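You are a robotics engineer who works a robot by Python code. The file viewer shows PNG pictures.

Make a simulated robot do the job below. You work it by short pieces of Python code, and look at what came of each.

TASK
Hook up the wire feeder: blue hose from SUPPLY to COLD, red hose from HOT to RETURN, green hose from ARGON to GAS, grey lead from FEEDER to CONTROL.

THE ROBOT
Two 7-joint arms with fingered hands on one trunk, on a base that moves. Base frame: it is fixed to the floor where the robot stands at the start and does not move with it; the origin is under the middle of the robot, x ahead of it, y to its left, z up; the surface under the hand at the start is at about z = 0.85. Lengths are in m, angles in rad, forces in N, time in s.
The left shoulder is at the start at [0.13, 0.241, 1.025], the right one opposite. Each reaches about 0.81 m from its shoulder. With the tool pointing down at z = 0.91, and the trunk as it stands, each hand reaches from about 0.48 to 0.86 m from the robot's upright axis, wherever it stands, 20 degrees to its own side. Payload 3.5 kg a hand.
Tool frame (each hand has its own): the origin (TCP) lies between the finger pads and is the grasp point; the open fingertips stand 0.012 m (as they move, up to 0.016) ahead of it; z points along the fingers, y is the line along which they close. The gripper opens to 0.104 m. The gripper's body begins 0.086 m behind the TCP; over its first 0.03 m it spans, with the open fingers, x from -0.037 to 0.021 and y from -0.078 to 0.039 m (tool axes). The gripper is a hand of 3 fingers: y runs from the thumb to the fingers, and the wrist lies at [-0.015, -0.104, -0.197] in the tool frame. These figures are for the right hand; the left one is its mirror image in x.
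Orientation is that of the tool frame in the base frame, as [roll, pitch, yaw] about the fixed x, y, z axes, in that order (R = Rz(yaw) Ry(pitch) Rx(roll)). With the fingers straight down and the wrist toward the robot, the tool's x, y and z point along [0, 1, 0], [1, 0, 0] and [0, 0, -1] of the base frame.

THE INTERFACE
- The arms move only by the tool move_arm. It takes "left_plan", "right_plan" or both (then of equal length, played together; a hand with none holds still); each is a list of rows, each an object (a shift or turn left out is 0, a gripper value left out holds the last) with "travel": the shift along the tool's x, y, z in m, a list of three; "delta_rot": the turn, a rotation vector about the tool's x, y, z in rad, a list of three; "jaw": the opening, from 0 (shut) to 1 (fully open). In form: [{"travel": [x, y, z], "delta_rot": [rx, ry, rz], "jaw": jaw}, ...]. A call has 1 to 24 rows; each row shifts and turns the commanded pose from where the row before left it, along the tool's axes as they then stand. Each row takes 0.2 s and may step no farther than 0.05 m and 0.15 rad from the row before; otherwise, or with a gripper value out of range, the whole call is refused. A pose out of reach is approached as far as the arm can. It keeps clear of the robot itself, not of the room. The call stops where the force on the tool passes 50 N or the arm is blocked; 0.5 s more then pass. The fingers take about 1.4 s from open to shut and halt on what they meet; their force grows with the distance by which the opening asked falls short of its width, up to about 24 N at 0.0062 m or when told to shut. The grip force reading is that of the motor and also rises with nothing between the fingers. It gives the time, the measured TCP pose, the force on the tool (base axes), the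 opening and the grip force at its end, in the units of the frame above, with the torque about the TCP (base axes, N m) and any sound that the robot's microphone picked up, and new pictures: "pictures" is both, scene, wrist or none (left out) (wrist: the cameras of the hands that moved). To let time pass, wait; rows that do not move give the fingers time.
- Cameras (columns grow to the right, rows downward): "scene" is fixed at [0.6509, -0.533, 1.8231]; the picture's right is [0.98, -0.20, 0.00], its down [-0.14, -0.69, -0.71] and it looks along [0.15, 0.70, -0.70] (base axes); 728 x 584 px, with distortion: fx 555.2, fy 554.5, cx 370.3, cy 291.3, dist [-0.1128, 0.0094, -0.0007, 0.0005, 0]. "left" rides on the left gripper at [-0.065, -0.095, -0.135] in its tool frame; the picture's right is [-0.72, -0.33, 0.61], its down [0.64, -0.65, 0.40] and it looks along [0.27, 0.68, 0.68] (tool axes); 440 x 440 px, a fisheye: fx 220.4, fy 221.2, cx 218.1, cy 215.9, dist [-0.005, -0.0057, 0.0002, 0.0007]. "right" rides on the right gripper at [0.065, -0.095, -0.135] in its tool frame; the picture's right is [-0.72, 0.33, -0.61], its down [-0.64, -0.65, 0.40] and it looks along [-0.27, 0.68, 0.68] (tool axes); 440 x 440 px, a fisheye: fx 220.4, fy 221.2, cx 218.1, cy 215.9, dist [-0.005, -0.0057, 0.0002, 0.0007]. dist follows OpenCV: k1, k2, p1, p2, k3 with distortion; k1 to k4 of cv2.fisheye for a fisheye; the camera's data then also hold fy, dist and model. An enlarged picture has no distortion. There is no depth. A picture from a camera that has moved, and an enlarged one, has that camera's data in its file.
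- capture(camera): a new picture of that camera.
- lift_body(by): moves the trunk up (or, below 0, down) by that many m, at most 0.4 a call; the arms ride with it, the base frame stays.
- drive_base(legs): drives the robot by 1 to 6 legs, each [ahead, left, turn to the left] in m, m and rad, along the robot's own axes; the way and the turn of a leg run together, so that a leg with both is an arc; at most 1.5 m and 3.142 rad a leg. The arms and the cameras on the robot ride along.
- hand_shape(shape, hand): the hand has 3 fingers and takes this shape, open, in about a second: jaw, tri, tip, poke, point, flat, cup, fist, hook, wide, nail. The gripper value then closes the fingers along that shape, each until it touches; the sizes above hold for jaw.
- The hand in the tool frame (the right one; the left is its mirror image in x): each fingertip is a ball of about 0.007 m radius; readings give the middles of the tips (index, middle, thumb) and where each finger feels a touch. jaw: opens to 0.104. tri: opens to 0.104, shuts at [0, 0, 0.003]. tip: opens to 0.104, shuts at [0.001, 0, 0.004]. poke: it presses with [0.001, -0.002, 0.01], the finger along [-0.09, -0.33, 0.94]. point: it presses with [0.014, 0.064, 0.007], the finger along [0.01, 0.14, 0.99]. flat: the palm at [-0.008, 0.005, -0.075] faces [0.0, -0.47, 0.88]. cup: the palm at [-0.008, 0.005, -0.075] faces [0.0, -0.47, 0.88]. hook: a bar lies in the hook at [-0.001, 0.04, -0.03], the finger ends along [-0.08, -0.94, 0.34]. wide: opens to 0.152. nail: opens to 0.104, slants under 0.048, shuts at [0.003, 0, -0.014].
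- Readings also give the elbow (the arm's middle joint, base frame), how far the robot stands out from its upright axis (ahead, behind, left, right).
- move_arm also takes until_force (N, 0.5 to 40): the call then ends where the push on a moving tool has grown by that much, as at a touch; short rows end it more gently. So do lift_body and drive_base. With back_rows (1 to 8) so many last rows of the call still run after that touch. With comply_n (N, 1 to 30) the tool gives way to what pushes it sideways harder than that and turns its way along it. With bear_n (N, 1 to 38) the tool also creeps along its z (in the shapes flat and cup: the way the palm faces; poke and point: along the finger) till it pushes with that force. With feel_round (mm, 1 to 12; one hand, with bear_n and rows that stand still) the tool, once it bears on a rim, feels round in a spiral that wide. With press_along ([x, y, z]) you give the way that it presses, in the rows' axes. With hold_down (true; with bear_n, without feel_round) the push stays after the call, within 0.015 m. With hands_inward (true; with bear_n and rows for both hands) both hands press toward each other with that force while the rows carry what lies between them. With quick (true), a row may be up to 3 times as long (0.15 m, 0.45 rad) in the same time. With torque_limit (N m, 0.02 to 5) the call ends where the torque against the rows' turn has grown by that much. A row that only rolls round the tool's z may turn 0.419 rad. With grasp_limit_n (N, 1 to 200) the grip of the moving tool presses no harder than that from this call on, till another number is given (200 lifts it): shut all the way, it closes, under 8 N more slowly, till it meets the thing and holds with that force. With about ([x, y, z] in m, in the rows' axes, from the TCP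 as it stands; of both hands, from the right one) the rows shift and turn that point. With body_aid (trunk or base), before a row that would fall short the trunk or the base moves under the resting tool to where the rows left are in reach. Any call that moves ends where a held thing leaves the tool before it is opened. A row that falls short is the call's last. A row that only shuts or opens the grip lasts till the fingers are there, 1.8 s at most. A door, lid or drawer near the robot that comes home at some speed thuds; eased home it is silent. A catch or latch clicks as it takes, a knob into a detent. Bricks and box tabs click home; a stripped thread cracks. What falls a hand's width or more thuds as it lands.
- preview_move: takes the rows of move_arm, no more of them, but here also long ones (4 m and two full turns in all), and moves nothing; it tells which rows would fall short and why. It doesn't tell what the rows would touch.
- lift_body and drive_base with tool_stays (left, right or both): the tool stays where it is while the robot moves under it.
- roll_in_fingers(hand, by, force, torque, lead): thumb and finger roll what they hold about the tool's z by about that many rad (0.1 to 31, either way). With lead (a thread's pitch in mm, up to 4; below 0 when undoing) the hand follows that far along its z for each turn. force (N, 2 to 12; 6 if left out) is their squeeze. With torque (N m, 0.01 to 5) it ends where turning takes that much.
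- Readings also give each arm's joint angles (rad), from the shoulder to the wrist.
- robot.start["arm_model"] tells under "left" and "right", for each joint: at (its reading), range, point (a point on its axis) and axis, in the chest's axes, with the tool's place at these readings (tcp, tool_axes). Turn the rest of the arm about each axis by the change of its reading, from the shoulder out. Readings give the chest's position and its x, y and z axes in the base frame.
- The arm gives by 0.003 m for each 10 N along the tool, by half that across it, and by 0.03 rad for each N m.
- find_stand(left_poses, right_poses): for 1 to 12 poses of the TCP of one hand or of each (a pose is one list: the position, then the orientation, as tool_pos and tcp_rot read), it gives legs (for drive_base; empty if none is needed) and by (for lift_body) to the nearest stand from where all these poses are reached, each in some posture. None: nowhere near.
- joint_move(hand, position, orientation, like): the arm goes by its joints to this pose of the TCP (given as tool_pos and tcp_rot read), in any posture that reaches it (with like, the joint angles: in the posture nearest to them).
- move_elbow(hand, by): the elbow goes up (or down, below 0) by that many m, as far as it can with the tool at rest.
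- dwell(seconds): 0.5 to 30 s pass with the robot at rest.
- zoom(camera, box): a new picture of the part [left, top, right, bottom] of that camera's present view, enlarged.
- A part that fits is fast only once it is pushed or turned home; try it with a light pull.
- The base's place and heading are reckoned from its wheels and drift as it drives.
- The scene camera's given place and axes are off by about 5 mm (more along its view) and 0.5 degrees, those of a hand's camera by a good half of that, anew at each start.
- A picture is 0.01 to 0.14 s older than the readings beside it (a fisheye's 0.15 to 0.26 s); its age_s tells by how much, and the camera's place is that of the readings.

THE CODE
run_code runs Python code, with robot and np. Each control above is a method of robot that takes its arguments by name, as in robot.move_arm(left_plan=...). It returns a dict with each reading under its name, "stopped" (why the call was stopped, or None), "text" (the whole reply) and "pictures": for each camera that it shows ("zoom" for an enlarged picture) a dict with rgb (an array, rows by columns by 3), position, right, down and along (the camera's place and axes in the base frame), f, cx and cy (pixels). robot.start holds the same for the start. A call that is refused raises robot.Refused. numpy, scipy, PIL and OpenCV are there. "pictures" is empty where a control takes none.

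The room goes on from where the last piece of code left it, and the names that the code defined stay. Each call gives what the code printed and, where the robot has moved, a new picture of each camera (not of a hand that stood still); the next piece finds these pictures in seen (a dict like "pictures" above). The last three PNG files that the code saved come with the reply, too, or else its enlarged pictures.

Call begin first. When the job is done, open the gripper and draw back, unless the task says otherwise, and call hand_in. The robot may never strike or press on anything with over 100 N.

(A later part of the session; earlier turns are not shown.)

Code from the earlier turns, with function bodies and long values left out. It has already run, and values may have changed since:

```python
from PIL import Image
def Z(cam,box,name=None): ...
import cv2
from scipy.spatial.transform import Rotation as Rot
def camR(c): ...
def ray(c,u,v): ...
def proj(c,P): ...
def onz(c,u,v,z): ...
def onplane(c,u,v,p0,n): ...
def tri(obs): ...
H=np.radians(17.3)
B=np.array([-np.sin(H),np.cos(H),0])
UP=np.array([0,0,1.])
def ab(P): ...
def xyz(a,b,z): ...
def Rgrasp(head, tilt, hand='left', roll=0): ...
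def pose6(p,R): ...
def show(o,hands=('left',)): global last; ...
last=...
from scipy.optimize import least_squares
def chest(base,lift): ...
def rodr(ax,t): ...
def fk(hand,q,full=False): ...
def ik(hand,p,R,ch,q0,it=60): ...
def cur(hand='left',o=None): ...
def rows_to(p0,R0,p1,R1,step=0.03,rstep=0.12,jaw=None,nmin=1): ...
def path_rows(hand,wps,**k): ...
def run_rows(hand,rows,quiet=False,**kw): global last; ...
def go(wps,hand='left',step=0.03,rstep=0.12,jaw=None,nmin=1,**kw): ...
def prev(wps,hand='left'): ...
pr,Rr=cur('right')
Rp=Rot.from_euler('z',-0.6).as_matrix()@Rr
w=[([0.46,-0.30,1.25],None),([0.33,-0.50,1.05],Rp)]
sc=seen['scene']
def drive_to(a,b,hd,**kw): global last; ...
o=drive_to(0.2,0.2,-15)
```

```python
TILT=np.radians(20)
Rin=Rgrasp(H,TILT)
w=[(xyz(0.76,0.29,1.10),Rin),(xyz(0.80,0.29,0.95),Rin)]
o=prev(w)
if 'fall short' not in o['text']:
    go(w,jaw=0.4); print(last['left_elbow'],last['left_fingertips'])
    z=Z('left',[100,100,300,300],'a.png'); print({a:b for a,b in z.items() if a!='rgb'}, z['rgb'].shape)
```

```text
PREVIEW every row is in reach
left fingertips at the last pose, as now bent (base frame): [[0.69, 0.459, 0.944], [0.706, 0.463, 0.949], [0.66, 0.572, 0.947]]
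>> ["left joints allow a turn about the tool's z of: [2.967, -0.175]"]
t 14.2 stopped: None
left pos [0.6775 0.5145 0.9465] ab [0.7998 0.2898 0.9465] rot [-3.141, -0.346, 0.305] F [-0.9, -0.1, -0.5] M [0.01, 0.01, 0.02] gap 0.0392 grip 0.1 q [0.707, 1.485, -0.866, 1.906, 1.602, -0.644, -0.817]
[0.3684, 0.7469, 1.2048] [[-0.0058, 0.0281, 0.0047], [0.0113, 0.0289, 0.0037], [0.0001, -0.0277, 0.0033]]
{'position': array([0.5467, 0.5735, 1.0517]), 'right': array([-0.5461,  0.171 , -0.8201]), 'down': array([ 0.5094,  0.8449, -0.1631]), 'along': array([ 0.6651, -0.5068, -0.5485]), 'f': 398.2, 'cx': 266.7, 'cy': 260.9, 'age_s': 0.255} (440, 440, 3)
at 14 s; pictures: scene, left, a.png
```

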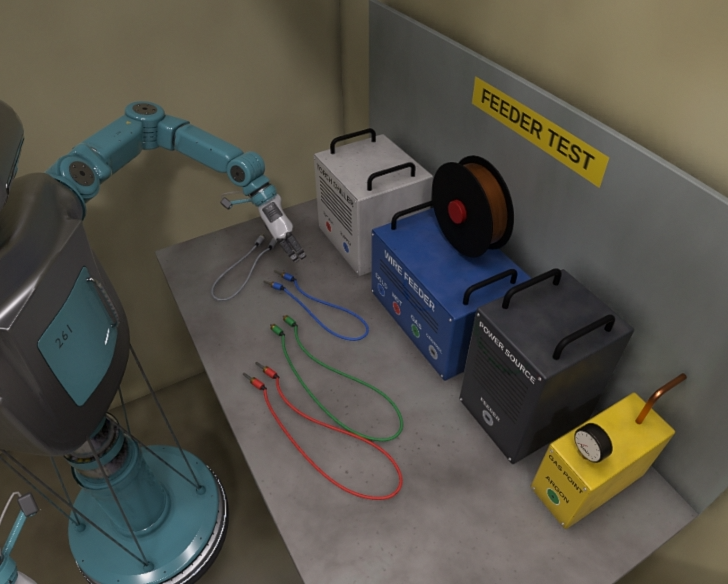

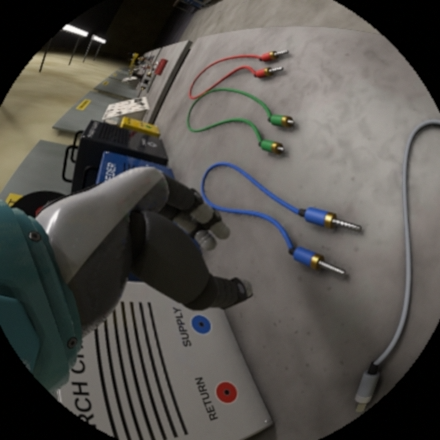

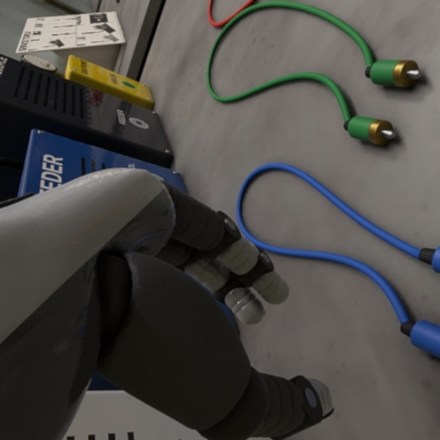

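```python
def zat(cam,P,half,name=None,c=None):
    c=c or robot.capture(camera=cam)['pictures'][cam]
    u,v=proj(c,P);h,w=c['rgb'].shape[:2]
    hx=half*(w/h);u=np.clip(u,hx,w-hx);v=np.clip(v,half,h-half)
    return Z(cam,[u-hx,v-half,u+hx,v+half],name)
SOCK=dict(RET=xyz(.945,.40,.897),SUP=xyz(.945,.295,.897),COLD=xyz(.947,.11,.897),HOT=xyz(.947,.04,.897),GAS=xyz(.947,-.035,.897),CTRL=xyz(.947,-.108,.897),FEED=xyz(.947,-.30,.90),ARG=xyz(.947,-.49,.90))
c=robot.capture(camera='left')['pictures']['left'];print({a:b for a,b in c.items() if a!='rgb'})
z1=zat('left',SOCK['SUP'],37,'a.png',c);print({a:b for a,b in z1.items() if a!='rgb'})
z2=zat('left',[0.64,0.51,0.859],50,'b.png',c);print({a:b for a,b in z2.items() if a!='rgb'})
z3=zat('left',[0.635,0.67,0.859],37,'c.png',c);print({a:b for a,b in z3.items() if a!='rgb'})
print(proj(z1,SOCK['SUP']))
```

```text
{'position': array([0.5467, 0.5735, 1.0517]), 'right': array([-0.5461,  0.171 , -0.8201]), 'down': array([ 0.5094,  0.8449, -0.1631]), 'along': array([ 0.6651, -0.5068, -0.5485]), 'f': 220.4, 'cx': 218.1, 'cy': 215.9, 'fy': 221.2, 'dist': array([-0.005 , -0.0057,  0.0002,  0.0007]), 'model': 'fisheye', 'age_s': 0.255}
{'position': array([0.5467, 0.5735, 1.0517]), 'right': array([-0.5461,  0.171 , -0.8201]), 'down': array([ 0.5094,  0.8449, -0.1631]), 'along': array([ 0.6651, -0.5068, -0.5485]), 'f': 926.8, 'cx': 304.3, 'cy': -338.1, 'age_s': 0.255}
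{'position': array([0.5467, 0.5735, 1.0517]), 'right': array([-0.5461,  0.171 , -0.8201]), 'down': array([ 0.5094,  0.8449, -0.1631]), 'along': array([ 0.6651, -0.5068, -0.5485]), 'f': 709.6, 'cx': -157.4, 'cy': 112.4, 'age_s': 0.255}
{'position': array([0.5467, 0.5735, 1.0517]), 'right': array([-0.5461,  0.171 , -0.8201]), 'down': array([ 0.5094,  0.8449, -0.1631]), 'along': array([ 0.6651, -0.5068, -0.5485]), 'f': 289.9, 'cx': -181.9, 'cy': -181.9, 'age_s': 0.255}
[230.9754 188.4026]
at 14 s; pictures: a.png, b.png, c.png
```

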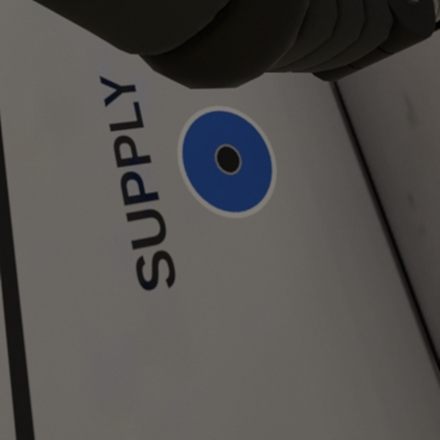

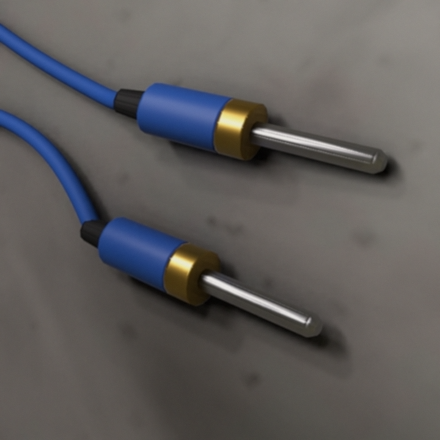

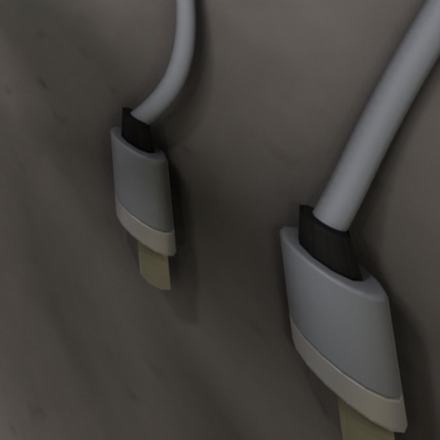

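```python
def projN(c,P):
    q=(P-c['position'])@camR(c);fx=c['f'];fy=c.get('fy',fx);m=c.get('model')
    if m=='fisheye':
        r=np.hypot(q[...,0],q[...,1]);t=np.arctan2(r,q[...,2]);k=c['dist']
        td=t*(1+k[0]*t**2+k[1]*t**4+k[2]*t**6+k[3]*t**8)
        x,y=td*q[...,0]/np.maximum(r,1e-9),td*q[...,1]/np.maximum(r,1e-9)
    else:
        x,y=q[...,0]/q[...,2],q[...,1]/q[...,2]
        if m=='radial':
            k1,k2,p1,p2,k3=c['dist'];r2=x*x+y*y;s=1+k1*r2+k2*r2*r2+k3*r2**3
            x,y=x*s+2*p1*x*y+p2*(r2+2*x*x),y*s+p1*(r2+2*y*y)+2*p2*x*y
    return np.stack([c['cx']+fx*x,c['cy']+fy*y],-1)
def rect(c,P0,eu,ev,half=0.03,res=0.00025):
    n=int(round(2*half/res));g=(np.arange(n)-(n-1)/2)*res
    P=P0+g[None,:,None]*eu+g[:,None,None]*ev
    uv=projN(c,P).astype(np.float32)
    im=cv2.remap(np.ascontiguousarray(c['rgb']),uv[...,0],uv[...,1],cv2.INTER_LINEAR)
    return im,(lambda u,v:P0+(u-(n-1)/2)*res*eu+(v-(n-1)/2)*res*ev)
COL=dict(RET='r',SUP='b',COLD='w',HOT='r',GAS='g',CTRL='w',FEED='w',ARG='g')
def find_sock(c,name,P0=None):
    P0=SOCK[name] if P0 is None else P0
    im,f=rect(c,P0,-B,-UP,0.036)
    I=im.astype(float)+1;k=COL[name];s=I.sum(2)
    if k=='r': m=I[...,0]/s>0.48
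    elif k=='g': m=(I[...,1]/s>0.42)&(I[...,0]/s<0.3)
    elif k=='b': m=I[...,2]/s>0.45
    else:
        v=I[...,0];m=v>(np.median(v)+0.4*(np.percentile(v,99.3)-np.median(v)))
    m=cv2.morphologyEx(m.astype(np.uint8),cv2.MORPH_CLOSE,np.ones((3,3)))
    cs,_=cv2.findContours(m,cv2.RETR_EXTERNAL,cv2.CHAIN_APPROX_NONE)
    best=None
    for cn in cs:
        if len(cn)<150: continue
        e=cv2.fitEllipse(cn);(u,v),(d1,d2),an=e
        th=np.radians(an);p=cn[:,0,:]-[u,v];x=p@[np.cos(th),np.sin(th)];y=p@[-np.sin(th),np.cos(th)]
        res=np.std(np.hypot(x/d1*2,y/d2*2))
        if res<0.025 and 70<d1<150 and d2<160 and (best is None or res<best[0]): best=(res,e)
    im=im.copy()
    if best is None: return None,im
    (u,v),(d1,d2),an=best[1];cv2.ellipse(im,best[1],(255,255,0),1);cv2.drawMarker(im,(int(round(u)),int(round(v))),(255,255,0),0,8)
    return (f(u,v),d1/4,d2/4),im
def mosaic(ims,name,ncol=4):
    h=max(i.shape[0] for i in ims);w=max(i.shape[1] for i in ims);nr=(len(ims)+ncol-1)//ncol
    M=np.zeros((nr*h,min(ncol,len(ims))*w,3),np.uint8)
    for k,i in enumerate(ims): M[(k//ncol)*h:(k//ncol)*h+i.shape[0],(k%ncol)*w:(k%ncol)*w+i.shape[1]]=i
    Image.fromarray(M).save(name)
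OBS=[];IMS=[]
def view_socks(names,cam='left',tag=0):
    global last
    last=robot.dwell(seconds=0.5)
    c=robot.capture(camera=cam)['pictures'][cam]
    for n in names:
        d=SOCK[n]-c['position'];dist=np.linalg.norm(d)
        if cam!='scene' and d@c['along']/dist<np.cos(np.radians(52)): continue
        z=zat(cam,SOCK[n],37 if cam!='scene' else 49,None,c)
        r_,im=find_sock(z,n)
        cv2.putText(im,n+' '+str(len(OBS)),(3,15),0,0.5,(255,255,255));IMS.append(im)
        if r_ is not None:
            d=r_[0]-z['position'];d/=np.linalg.norm(d)
            OBS.append(dict(n=n,cam=cam,pos=np.array(z['position']),R=camR(z),dc=camR(z).T@d,tag=tag,tool=cur(cam) if cam!='scene' else None))
            print(n,ab(r_[0]),'%.1f %.1f'%r_[1:])
view_socks(['RET','SUP'])
view_socks(list(SOCK),'scene')
mosaic(IMS,'a.png')
```

```text
RET [0.945  0.3872 0.895 ] 28.9 29.1
SUP [0.945  0.2859 0.8956] 28.6 28.8
RET [0.945  0.3976 0.8921] 28.0 28.6
SUP [0.945  0.2948 0.8938] 27.3 28.3
COLD [0.947  0.1149 0.8929] 32.2 33.1
HOT [0.947  0.0433 0.8943] 28.3 28.8
GAS [ 0.947  -0.0377  0.8955] 27.7 28.4
CTRL [ 0.947  -0.1089  0.8968] 32.1 32.8
FEED [ 0.947  -0.3005  0.8999] 31.8 32.5
ARG [ 0.947  -0.4907  0.9032] 27.8 28.5
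at 15 s; pictures: scene, a.png
```

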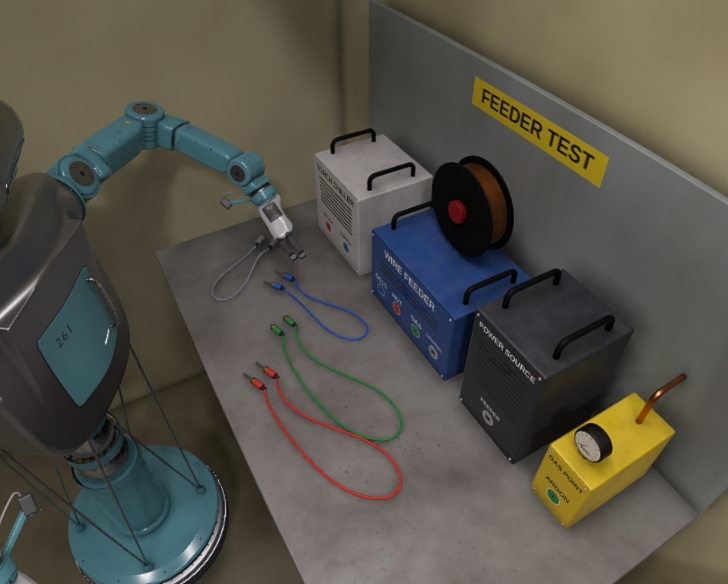

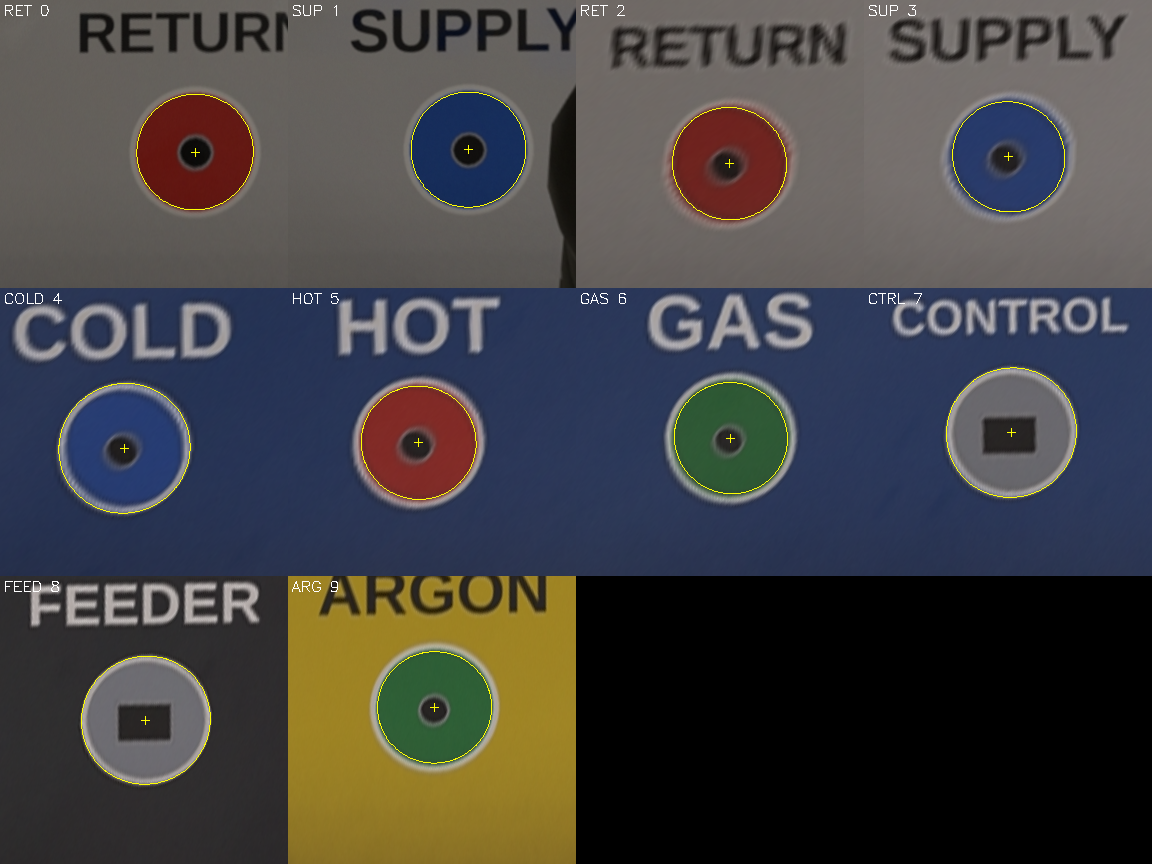

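```python
IMS=[]
views=[((0.86,0.22,0.93),0,20,0),((0.85,0.04,0.93),0,20,0),((0.80,-0.06,0.96),0,30,0),((0.80,0.02,1.0),40,10,0),((0.76,0.16,1.02),75,0,0),((0.78,0.30,0.98),80,-10,0)]
for p,dh,tl,rl in views:
    w=[(xyz(*p),Rgrasp(H+np.radians(dh),np.radians(tl)))]
    o=prev(w)
    if 'fall short' in o['text']: continue
    o=go(w,quiet=True)
    if o['stopped']: print(o['stopped']);break
    view_socks(['RET','SUP','COLD','HOT','GAS','CTRL','FEED'])
mosaic([cv2.resize(i,None,fx=.6,fy=.6) for i in IMS],'a.png',7)
```

```text
PREVIEW every row is in reach
left fingertips at the last pose, as now bent (base frame): [[0.759, 0.438, 0.926], [0.775, 0.443, 0.932], [0.748, 0.493, 0.929]]
>> ["left joints allow a turn about the tool's z of: [2.618, -4.712]"]
SUP [0.945  0.2859 0.8954] 28.9 29.0
CTRL [ 0.947  -0.1172  0.8973] 32.4 32.8
FEED [ 0.947  -0.3033  0.8987] 32.2 32.6
PREVIEW every row is in reach
left fingertips at the last pose, as now bent (base frame): [[0.805, 0.264, 0.926], [0.82, 0.269, 0.932], [0.793, 0.319, 0.929]]
>> ["left joints allow a turn about the tool's z of: [0.873, -2.793]"]
COLD [0.947  0.1083 0.8955] 32.6 32.9
FEED [ 0.947  -0.2993  0.9001] 31.8 32.1
PREVIEW every row is in reach
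left fingertips at the last pose, as now bent (base frame): [[0.788, 0.153, 0.954], [0.802, 0.158, 0.963], [0.776, 0.208, 0.958]]
>> ["left joints allow a turn about the tool's z of: [1.047, -2.443]"]
HOT [0.947  0.0375 0.8959] 28.9 29.0
GAS [ 0.947  -0.043   0.8964] 28.6 28.9
PREVIEW every row is in reach
left fingertips at the last pose, as now bent (base frame): [[0.779, 0.237, 0.992], [0.788, 0.251, 0.995], [0.735, 0.272, 0.993]]
>> ["left joints allow a turn about the tool's z of: [1.571, -1.222]"]
COLD [0.947  0.1089 0.8941] 32.6 33.0
CTRL [ 0.947  -0.1131  0.8957] 32.3 32.7
FEED [ 0.947  -0.3022  0.8973] 32.0 32.3
PREVIEW every row is in reach
left fingertips at the last pose, as now bent (base frame): [[0.706, 0.373, 1.016], [0.705, 0.39, 1.016], [0.65, 0.377, 1.017]]
>> ["left joints allow a turn about the tool's z of: [3.84, -1.92]"]
RET [0.945  0.3912 0.8924] 28.9 29.3
COLD [0.947  0.1057 0.8936] 32.5 32.9
HOT [0.947  0.0349 0.8941] 28.8 29.1
GAS [ 0.947  -0.0457  0.8949] 28.2 28.7
CTRL [ 0.947  -0.1159  0.8955] 32.4 32.9
PREVIEW every row is in reach
left fingertips at the last pose, as now bent (base frame): [[0.684, 0.514, 0.976], [0.682, 0.531, 0.973], [0.628, 0.513, 0.976]]
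>> ["left joints allow a turn about the tool's z of: [0.524, -1.92]"]
COLD [0.947  0.1046 0.8933] 32.4 32.8
HOT [0.947  0.0342 0.8939] 28.2 28.9
GAS [ 0.947  -0.0456  0.8947] 27.1 28.4
CTRL [ 0.947  -0.1149  0.8956] 32.4 33.1
at 28 s; pictures: scene, left, a.png
```

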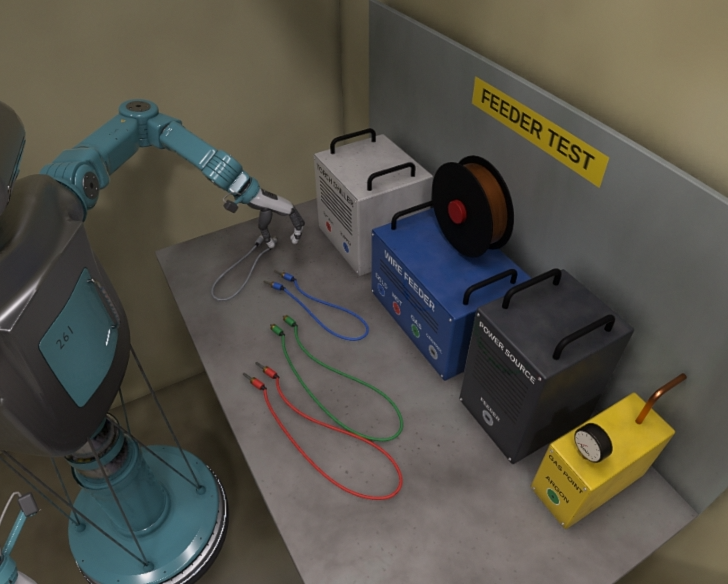

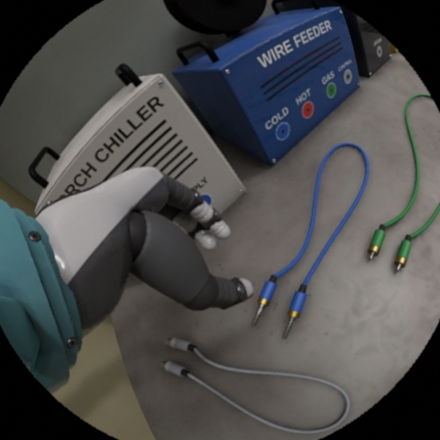

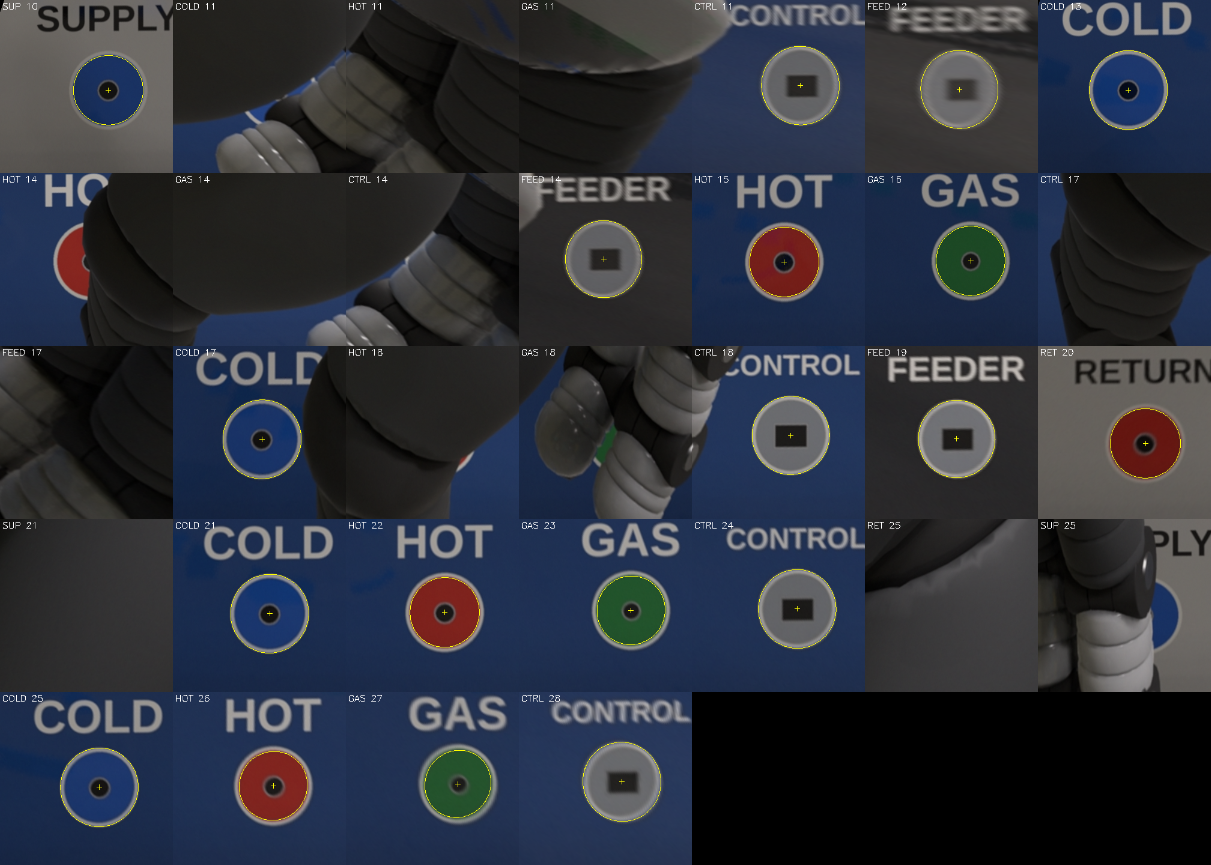

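```python
def bundle(OBS,verbose=True):
    names=sorted({o['n'] for o in OBS})
    def unpack(x): return x[:6],x[6:12],{n:x[12+3*i:15+3*i] for i,n in enumerate(names)}
    def res(x,raw=False):
        cl,cs,P=unpack(x);r=[]
        for o in OBS:
            cc=cl if o['cam']=='left' else cs
            pos=o['pos']+o['R']@cc[:3];d=o['R']@Rot.from_rotvec(cc[3:]).apply(o['dc'])
            v=P[o['n']]-pos;e=v-d*(v@d)
            r.append(e if raw else e/(0.0003+0.0006*np.linalg.norm(v)*(1 if o['cam']=='left' else 0.2)))
        if raw: return np.array(r)
        return np.r_[np.ravel(r),cl[:3]/0.003,cl[3:]/0.005,cs[:3]/0.012,cs[3:]/0.012,np.ravel([(P[n]-SOCK[n])/0.03 for n in names])]
    x0=np.r_[np.zeros(12),np.ravel([SOCK[n] for n in names])]
    sol=least_squares(res,x0,x_scale=0.001);cl,cs,P=unpack(sol.x)
    sd=np.sqrt(np.diag(np.linalg.inv(sol.jac.T@sol.jac)))
    if verbose:
        print('left',cl*1000,sd[:6]*1000);print('scene',cs*1000,sd[6:12]*1000)
        for i,n in enumerate(names): print(n,ab(P[n]),sd[12+3*i:15+3*i]*1000)
        print(np.linalg.norm(res(sol.x,True),axis=1)*1000)
    return cl,cs,P
cl,cs,PS=bundle(OBS)
```

```text
left [ 0.8993 -0.412   4.1744  0.6742  3.1117 -0.397 ] [1.5559 1.1296 1.7261 2.7748 1.6739 1.4282]
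scene [ 2.8788  4.9418  6.4715 -0.8836  0.1233  1.0186] [8.2677 7.9025 6.2667 5.9994 6.2438 5.5641]
ARG [ 0.9468 -0.4929  0.8992] [11.3834 10.0035 26.0433]
COLD [0.9449 0.1054 0.8937] [0.7171 0.6918 1.9113]
CTRL [ 0.9459 -0.1142  0.8946] [0.8302 0.6356 2.0397]
FEED [ 0.9474 -0.3032  0.8949] [1.2359 0.968  2.2277]
GAS [ 0.9457 -0.0447  0.8944] [0.8132 0.6091 1.8836]
HOT [0.9453 0.035  0.8941] [0.7512 0.6661 1.8432]
RET [0.9425 0.3845 0.8932] [1.0714 0.798  2.1789]
SUP [0.9432 0.2839 0.8937] [0.9341 0.6771 2.1088]
[0.2281 0.4112 0.2239 0.1675 0.2317 0.2077 0.213  0.1899 0.1062 0.0106 0.3697 0.822  0.8495 0.656  0.9708 0.2909 0.197  0.3492 0.7186 0.6264 0.5132 0.9483
 0.4761 0.5518 0.7365 0.0784 0.6213 0.7431 0.9157]
at 28 s; pictures: none, as the robot has not moved
```

```python
for n in PS: SOCK[n]=PS[n].copy()
SOCK['ARG'][2]=0.896
def fix(c,cam):
    cc=cl if cam=='left' else (cs if cam=='scene' else np.zeros(6))
    R=camR(c);R2=R@Rot.from_rotvec(cc[3:]).as_matrix();d=dict(c)
    d['position']=np.array(c['position'])+R@cc[:3];d['right'],d['down'],d['along']=R2.T
    return d
def zf(cam,P,half=None,name=None):
    half=half or (49 if cam=='scene' else 37)
    return fix(zat(cam,P,half,name),cam)
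X=np.array([1.,0,0]);Y=np.array([0,1.,0])
def gridview(c,P0,eu,ev,half=0.05,res=0.0002,tick=0.01,lab=''):
    im,f=rect(c,np.array(P0,float),eu,ev,half,res);im=np.clip(255*(im/255.)**0.7,0,255).astype(np.uint8);n=im.shape[0];ov=im.copy()
    for k in range(-int(half/tick+1e-6),int(half/tick+1e-6)+1):
        u=int(round((n-1)/2+k*tick/res));col=(255,255,0) if k==0 else (255,255,255)
        cv2.line(ov,(u,0),(u,n),col,1);cv2.line(ov,(0,u),(n,u),col,1)
    im=cv2.addWeighted(im,0.72,ov,0.28,0)
    for k in range(-int(half/tick+1e-6),int(half/tick+1e-6)+1):
        u=int(round((n-1)/2+k*tick/res))
        cv2.putText(im,'%d'%round(k*tick*1000),(u+2,10),0,0.35,(255,255,0));cv2.putText(im,'%d'%round(k*tick*1000),(1,u-2),0,0.35,(255,255,0))
    cv2.putText(im,lab,(30,n-8),0,0.5,(0,255,255))
    return im
def hv(hd): return np.array([np.cos(np.radians(hd)),np.sin(np.radians(hd)),0])
P1=np.array([0.651,0.515,0.858]);hd=138
last=robot.dwell(seconds=0.5)
zl0=zf('left',P1,45);zs0=zf('scene',P1)
w=[(P1+[0,0,0.06],Rgrasp(np.radians(hd),TILT))]
o=prev(w)
if 'fall short' not in o['text']:
    go(w,jaw=0.4); last=robot.dwell(seconds=0.5)
    zl1=zf('left',P1,55)
    mosaic([gridview(z,P1,hv(hd),-hv(hd+90),lab=l_) for z,l_ in ((zl0,'left0'),(zs0,'scene'),(zl1,'left1'))],'a.png',3)
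```

```text
PREVIEW every row is in reach
left fingertips at the last pose, as now bent (base frame): [[0.672, 0.535, 0.912], [0.66, 0.546, 0.918], [0.631, 0.497, 0.915]]
>> ["left joints allow a turn about the tool's z of: [4.189, -1.571]"]
t 30.2 stopped: None
left pos [0.6511 0.5186 0.9188] ab [0.7759 0.3015 0.9188] rot [-3.139, -0.346, 2.408] F [0.7, 0.2, -0.6] M [0.01, 0.01, -0.01] gap 0.0392 grip 0.1 q [1.152, 0.946, -1.288, 1.84, 0.717, -2.014, 1.742]
at 31 s; pictures: scene, left, a.png
```

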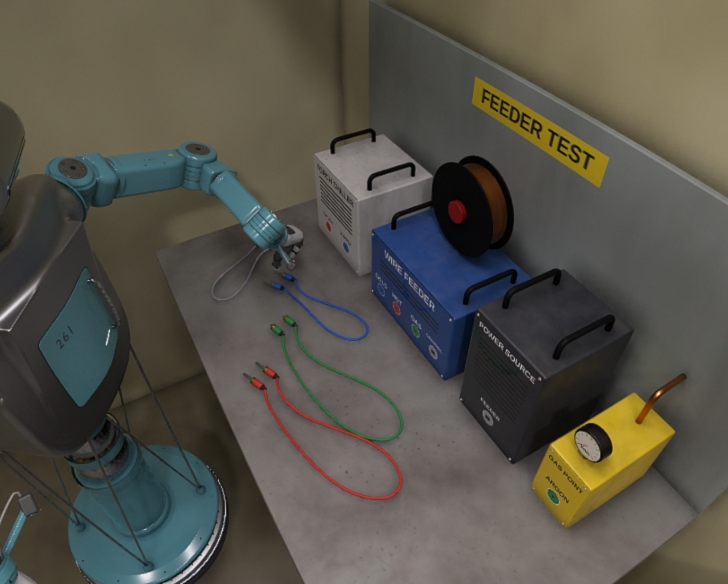

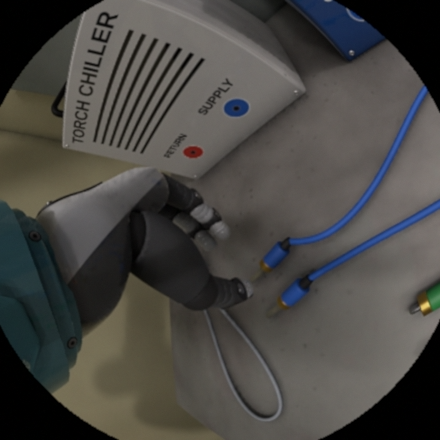

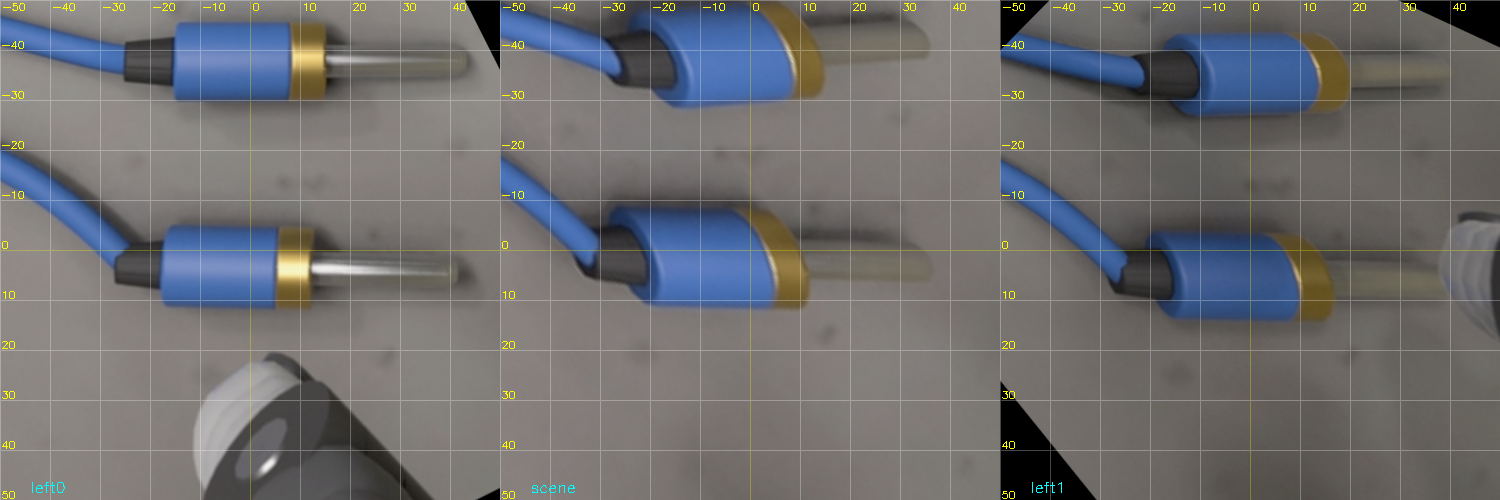

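```python
def settle(p,R,hand='left',n=2,tol=0.0005,**kw):
    for i in range(n):
        pc,Rc=cur(hand)
        if np.linalg.norm(pc-p)<tol and np.linalg.norm(Rot.from_matrix(R@Rc.T).as_rotvec())<0.006: break
        o=go([(p,R)],hand,quiet=True,**kw)
        if o['stopped']: break
    pc,Rc=cur(hand);print('settled err mm',(pc-p)*1000,'rot deg',np.degrees(Rot.from_matrix(Rc@R.T).as_rotvec()),last[hand+'_joint angles'])
print(zl0['position'],zl1['position'])
o=robot.move_elbow(hand='left',by=0.03);show(o);print(o['left_elbow'])
G=P1-0.0095*hv(138)-0.0037*hv(228);Rg=Rgrasp(np.radians(137.3),TILT)
p=G.copy();p[2]=0.885
go([(p,Rg)],jaw=0.3,step=0.015);settle(p,Rg)
last=robot.dwell(seconds=0.5)
zl2=zf('left',P1,55,'b.png');zs2=zf('scene',P1,None,'c.png')
mosaic([gridview(z,P1,hv(hd),-hv(hd+90),lab=l_) for z,l_ in ((zl2,'left2'),(zs2,'scene'))],'a.png',3)
print(last['left_fingertips'],last['left_finger_gap'])
```

```text
[0.5689 0.4626 1.1187] [0.6684 0.379  1.019 ]
t 31.5 stopped: None
left pos [0.6518 0.5171 0.9164] ab [0.7761 0.2999 0.9164] rot [-3.139, -0.35, 2.406] F [-0.6, -0.1, 0.6] M [-0.01, -0.01, 0.02] gap 0.0392 grip 0.0 q [1.363, 0.963, -1.562, 1.843, 0.848, -1.925, 1.841]
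[0.486, 0.6432, 1.1694]
>> ["left joints allow a turn about the tool's z of: [3.316, -1.92]"]
t 32.5 stopped: None
left pos [0.6591 0.5126 0.8867] ab [0.7817 0.2934 0.8867] rot [-3.139, -0.35, 2.401] F [0.7, 0.2, -0.2] M [0.0, 0.0, -0.01] gap 0.0303 grip 0.0 q [1.307, 0.911, -1.576, 1.754, 0.805, -1.862, 1.843]
>> ["left joints allow a turn about the tool's z of: [3.316, -1.745]"]
>> ["left joints allow a turn about the tool's z of: [3.316, -1.745]"]
settled err mm [ 0.4643 -1.1929 -0.5   ] rot deg [-0.1456  0.2069  0.1854] [1.306, 0.904, -1.574, 1.745, 0.803, -1.859, 1.841]
[[-0.0058, 0.0219, 0.0039], [0.0109, 0.0234, 0.0038], [-0.0004, -0.0241, 0.0025]] 0.0311
at 34 s; pictures: scene, left, b.png, c.png, a.png
```

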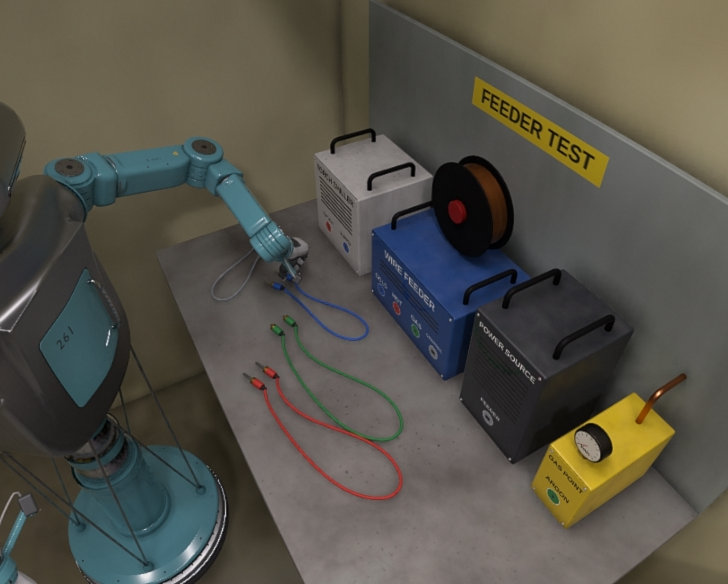

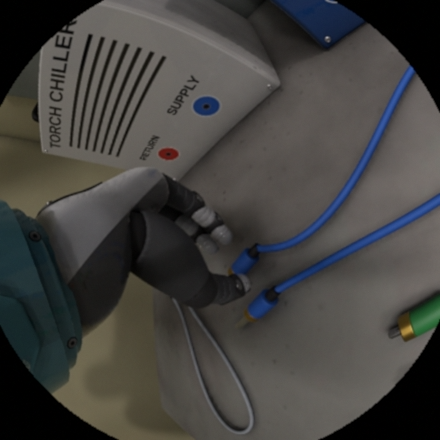

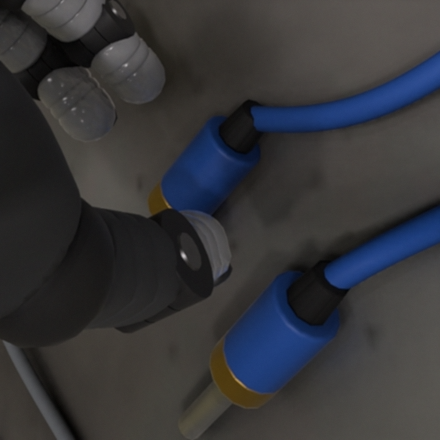

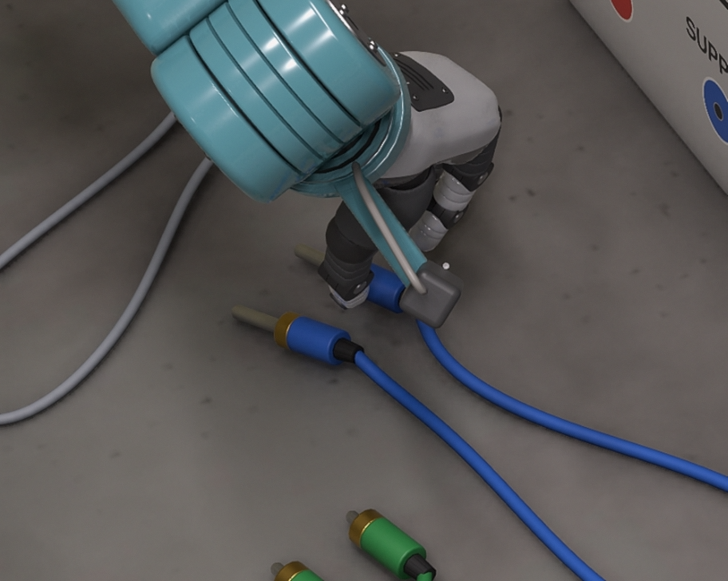

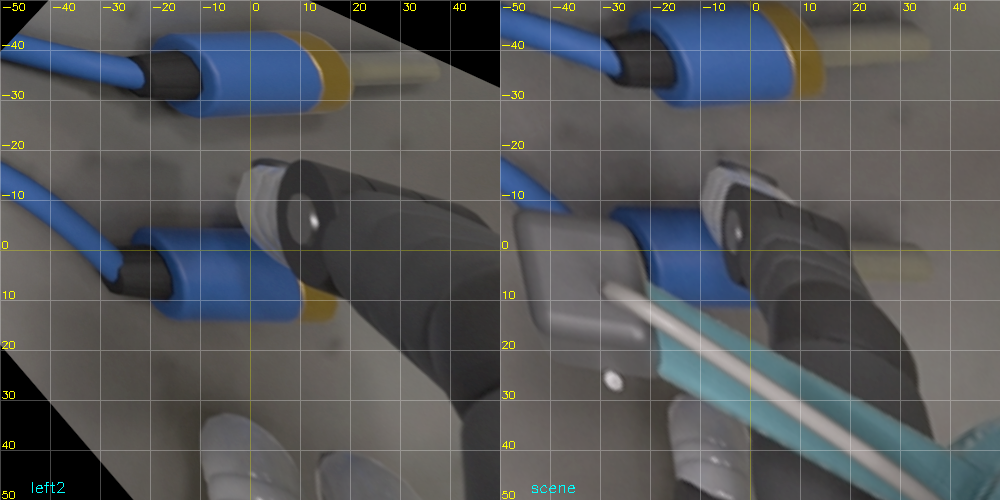

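```python
def rel(d,hand='left',step=0.01,**kw):
    p,R=cur(hand);return go([(p+np.array(d),None)],hand,step=step,**kw)
def grip(j,hand='left',n=2,**kw):
    o=run_rows(hand,[{'jaw':float(j)}]*n,**kw);print(o[hand+'_fingertips'],{k:v for k,v in o.items() if 'touch' in k});return o
p,R=cur();p2=G.copy();p2[2]=0.859
o=go([(p2,None)],step=0.003,until_force=2.5);print(o['text'])
```

```text
>> ["left joints allow a turn about the tool's z of: [3.142, -1.571]", "stopped in row 9 (left hand): the force on the tool changed by as much as was asked; the commanded pose now lies on the row's line, as far along as the tool got"]
t 36.4 stopped: stopped in row 9 (left hand): the force on the tool changed by as much as was asked; the commanded pose now lies on the row's line, as far along as the tool got
left pos [0.6615 0.511  0.8651] ab [0.7835 0.2912 0.8651] rot [-3.139, -0.35, 2.399] F [0.2, 0.0, 0.4] M [0.02, -0.01, 0.03] gap 0.0318 grip 0.1 q [1.269, 0.888, -1.583, 1.707, 0.775, -1.82, 1.848]
time: 36.4
left_tool_pos: [0.6615, 0.511, 0.8651]
left_tcp_rot: [-3.139, -0.35, 2.399]
left_contact_force: [0.2, 0.0, 0.4]
left_moment: [0.02, -0.01, 0.03]
left_finger_gap: 0.0318
left_grip_force: 0.1
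left_shape: jaw
left_fingertips: [[-0.006, 0.024, 0.0042], [0.0109, 0.0234, 0.0038], [-0.0004, -0.0241, 0.0025]]
left_joint angles: [1.269, 0.888, -1.583, 1.707, 0.775, -1.82, 1.848]
left_elbow: [0.4937, 0.6254, 1.1414]
right_tool_pos: [0.3134, -0.3125, 1.0499]
right_tcp_rot: [-3.141, 0.003, 0.706]
right_contact_force: [-0.1, -0.2, -0.3]
right_moment: [0.02, 0.0, 0.02]
right_finger_gap: 0.1035
right_grip_force: 0.0
right_shape: jaw
right_fingertips: [[0.0061, 0.0586, 0.0026], [-0.0104, 0.0588, 0.0039], [-0.0006, -0.0592, 0.002]]
right_joint angles: [1.679, 1.99, -1.492, 2.37, 1.075, -1.278, 1.049]
right_elbow: [-0.0453, -0.2482, 1.2317]
left joints allow a turn about the tool's z of: [3.142, -1.571]
trunk travel left (down, up): [-0.324, 0.43]
robot x, y, heading: [0.1284, 0.2503, -0.264]
stands out: [0.516, 0.24, 0.522, 0.589]
chest position: [0.1662, 0.2419, 1.2301]
chest axes: [[0.9595, -0.2599, -0.1086], [0.2615, 0.9652, 0.0001], [0.1048, -0.0284, 0.9941]]
stopped in row 9 (left hand): the force on the tool changed by as much as was asked; the commanded pose now lies on the row's line, as far along as the tool got
at 36 s; pictures: scene, left
```

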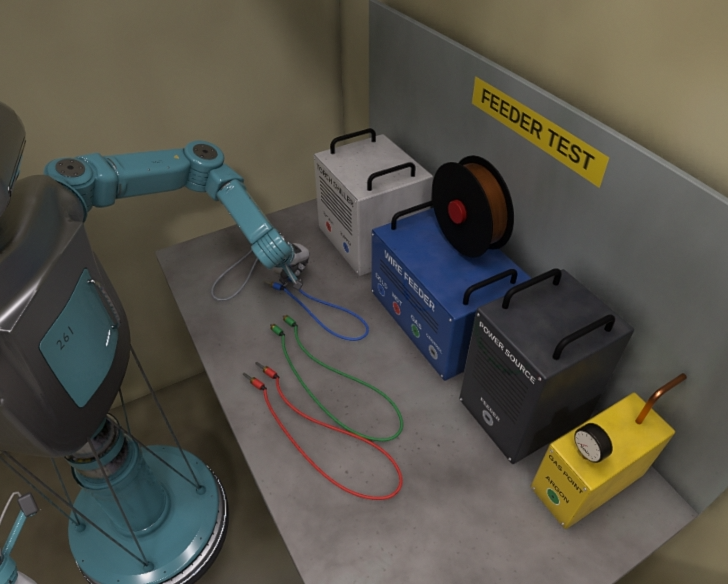

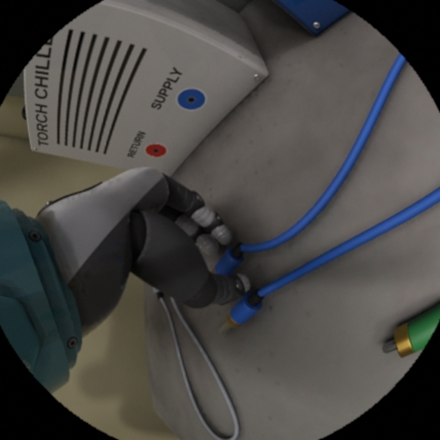

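```python
def run_rows(hand,rows,quiet=False,**kw):
    global last
    for i in range(0,len(rows),24):
        o=robot.move_arm(**{hand+'_plan':rows[i:i+24]},**kw);last=o
        extra=[ln for ln in o['text'].split('\n') if not ln.startswith(('time','left_','right_','trunk','robot x','stands','chest','left joints allow','right joints allow','stopped in row'))]
        if extra: print('>>',extra)
        if o['stopped']: break
    if not quiet or o['stopped']: show(o,(hand,))
    return o
o=run_rows('left',[{'jaw':0.2},{'jaw':0.0},{'jaw':0.0}]);print(o['text'])
zl3=zf('left',cur()[0],40,'a.png');zs3=zf('scene',cur()[0],None,'b.png')
```

```text
t 38.1 stopped: None
left pos [0.6617 0.5109 0.8654] ab [0.7837 0.291  0.8654] rot [-3.14, -0.35, 2.396] F [-0.2, -0.5, 1.8] M [0.02, -0.03, 0.0] gap 0.0131 grip 24.3 q [1.269, 0.888, -1.583, 1.707, 0.775, -1.82, 1.848]
time: 38.1
left_tool_pos: [0.6617, 0.5109, 0.8654]
left_tcp_rot: [-3.14, -0.35, 2.396]
left_contact_force: [-0.2, -0.5, 1.8]
left_mean force: [0.21, -0.15, 0.37]
left_moment: [0.02, -0.03, 0.0]
left_finger_gap: 0.0131
left_grip_force: 24.3
left_shape: jaw
left_fingertips: [[-0.0031, 0.0133, 0.0046], [0.011, 0.0134, 0.003], [-0.0005, -0.01, 0.0016]]
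left_touch: [[-0.0053, 0.0096, 0.004], [0.0103, 0.0091, 0.0087], [-0.0014, -0.0043, 0.0026]]
left_joint angles: [1.269, 0.888, -1.583, 1.707, 0.775, -1.82, 1.848]
left_elbow: [0.4937, 0.6254, 1.1414]
right_tool_pos: [0.3135, -0.3125, 1.0499]
right_tcp_rot: [-3.141, 0.003, 0.706]
right_contact_force: [0.4, -0.4, 0.7]
right_mean force: [0.31, 0.0, 0.01]
right_moment: [0.03, 0.02, -0.02]
right_finger_gap: 0.1035
right_grip_force: 0.1
right_shape: jaw
right_fingertips: [[0.0061, 0.0586, 0.0026], [-0.0104, 0.0588, 0.0039], [-0.0006, -0.0592, 0.002]]
right_joint angles: [1.679, 1.99, -1.492, 2.37, 1.075, -1.278, 1.049]
right_elbow: [-0.0483, -0.2474, 1.233]
left joints allow a turn about the tool's z of: [3.142, -1.571]
trunk travel left (down, up): [-0.324, 0.43]
robot x, y, heading: [0.1284, 0.2503, -0.264]
stands out: [0.516, 0.24, 0.522, 0.589]
chest position: [0.1663, 0.2419, 1.2302]
chest axes: [[0.9595, -0.2599, -0.1086], [0.2614, 0.9652, 0.0001], [0.1048, -0.0284, 0.9941]]
at 38 s; pictures: scene, left, a.png, b.png
```

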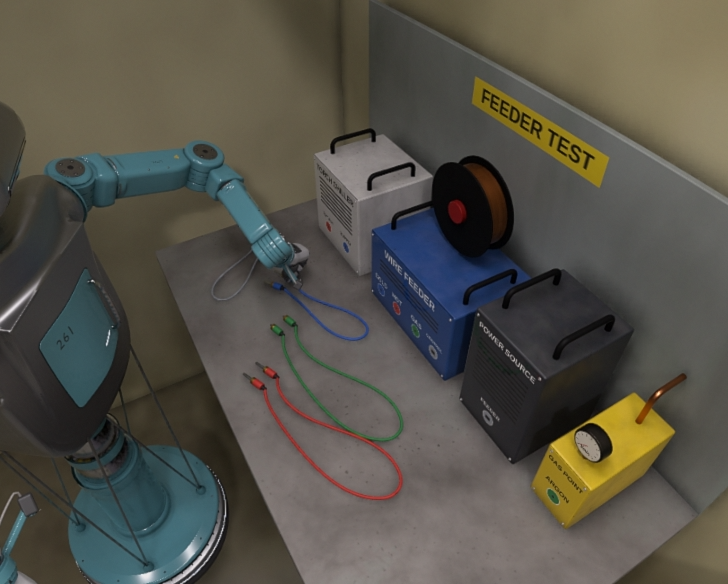

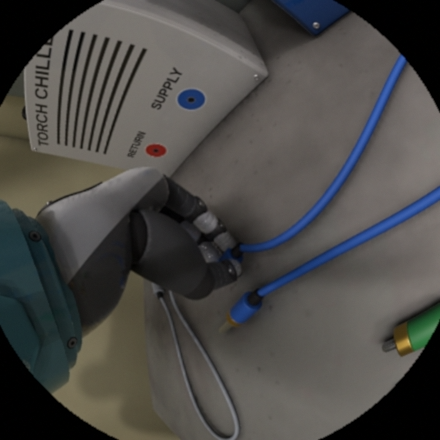

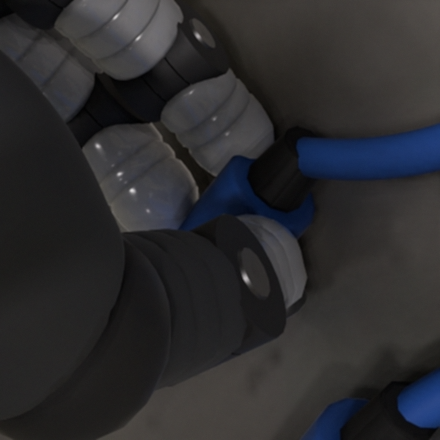

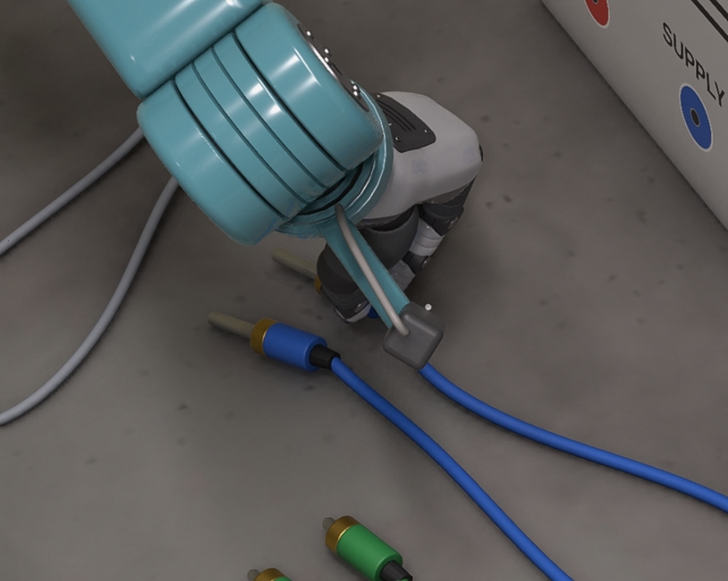

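```python
# plug frame in the tool frame: origin = collar face centre, axes = (plug axis, left, up)
Rpl=Rgrasp(0,TILT).T.copy()   # columns: plug axis, left, up in tool axes
face_t=Rpl@np.array([0.022,0,-0.006])
def plug_pose(o=None):
    p,R=cur('left',o);return p+R@face_t,R@Rpl
PV=[]
def plug_view(cam='scene',half=0.04,res=0.00016,keep=True):
    F,Rp=plug_pose();z=zf(cam,F)
    d=F-z['position'];d/=np.linalg.norm(d);ev=np.cross(d,Rp[:,0]);ev/=np.linalg.norm(ev)
    im=gridview(z,F,Rp[:,0],ev,half,res,0.005,'%d ev(l,u)=%.2f %.2f'%(len(PV),ev@Rp[:,1],ev@Rp[:,2]))
    PV.append(dict(z=z,tool=cur(),F=F,Rp=Rp,ev=ev,im=im));return im
rel([0,0,0.05],step=0.01);last=robot.dwell(seconds=0.5);ims=[plug_view()]
print(last['left_fingertips'],last['left_touch'])
for hdg,pos in ((80,xyz(0.80,0.285,0.915)),(17.5,xyz(0.84,0.284,0.905))):
    w=[(pos,Rgrasp(np.radians(hdg),TILT))]
    o=go(w,rstep=0.1)
    if o['stopped']: break
    last=robot.dwell(seconds=0.5);ims.append(plug_view());print(last['left_fingertips'],last['left_touch'])
mosaic(ims,'a.png',3)
```

```text
t 39.7 stopped: None
left pos [0.6611 0.5125 0.9132] ab [0.7836 0.2927 0.9132] rot [-3.138, -0.351, 2.398] F [0.4, 0.6, -0.7] M [0.04, 0.0, 0.0] gap 0.0132 grip 24.1 q [1.337, 0.935, -1.525, 1.794, 0.824, -1.922, 1.805]
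[[-0.0031, 0.0133, 0.0046], [0.0117, 0.0115, 0.0031], [-0.0005, -0.01, 0.0016]] [[-0.0053, 0.0083, 0.0037], [0.0074, 0.0089, 0.0082], [-0.001, -0.0055, 0.0033]]
t 41.4 stopped: stopped in row 4 (left hand): the held thing left the tool; the commanded pose is now the measured one
left pos [0.6673 0.5106 0.9145] ab [0.789  0.2891 0.9145] rot [-3.141, -0.354, 2.175] F [0.0, 0.3, 0.9] M [0.0, 0.01, 0.02] gap 0.0 grip 5.6 q [1.337, 0.988, -1.546, 1.887, 0.733, -1.826, 1.649]
at 41 s; pictures: scene, left, a.png
```

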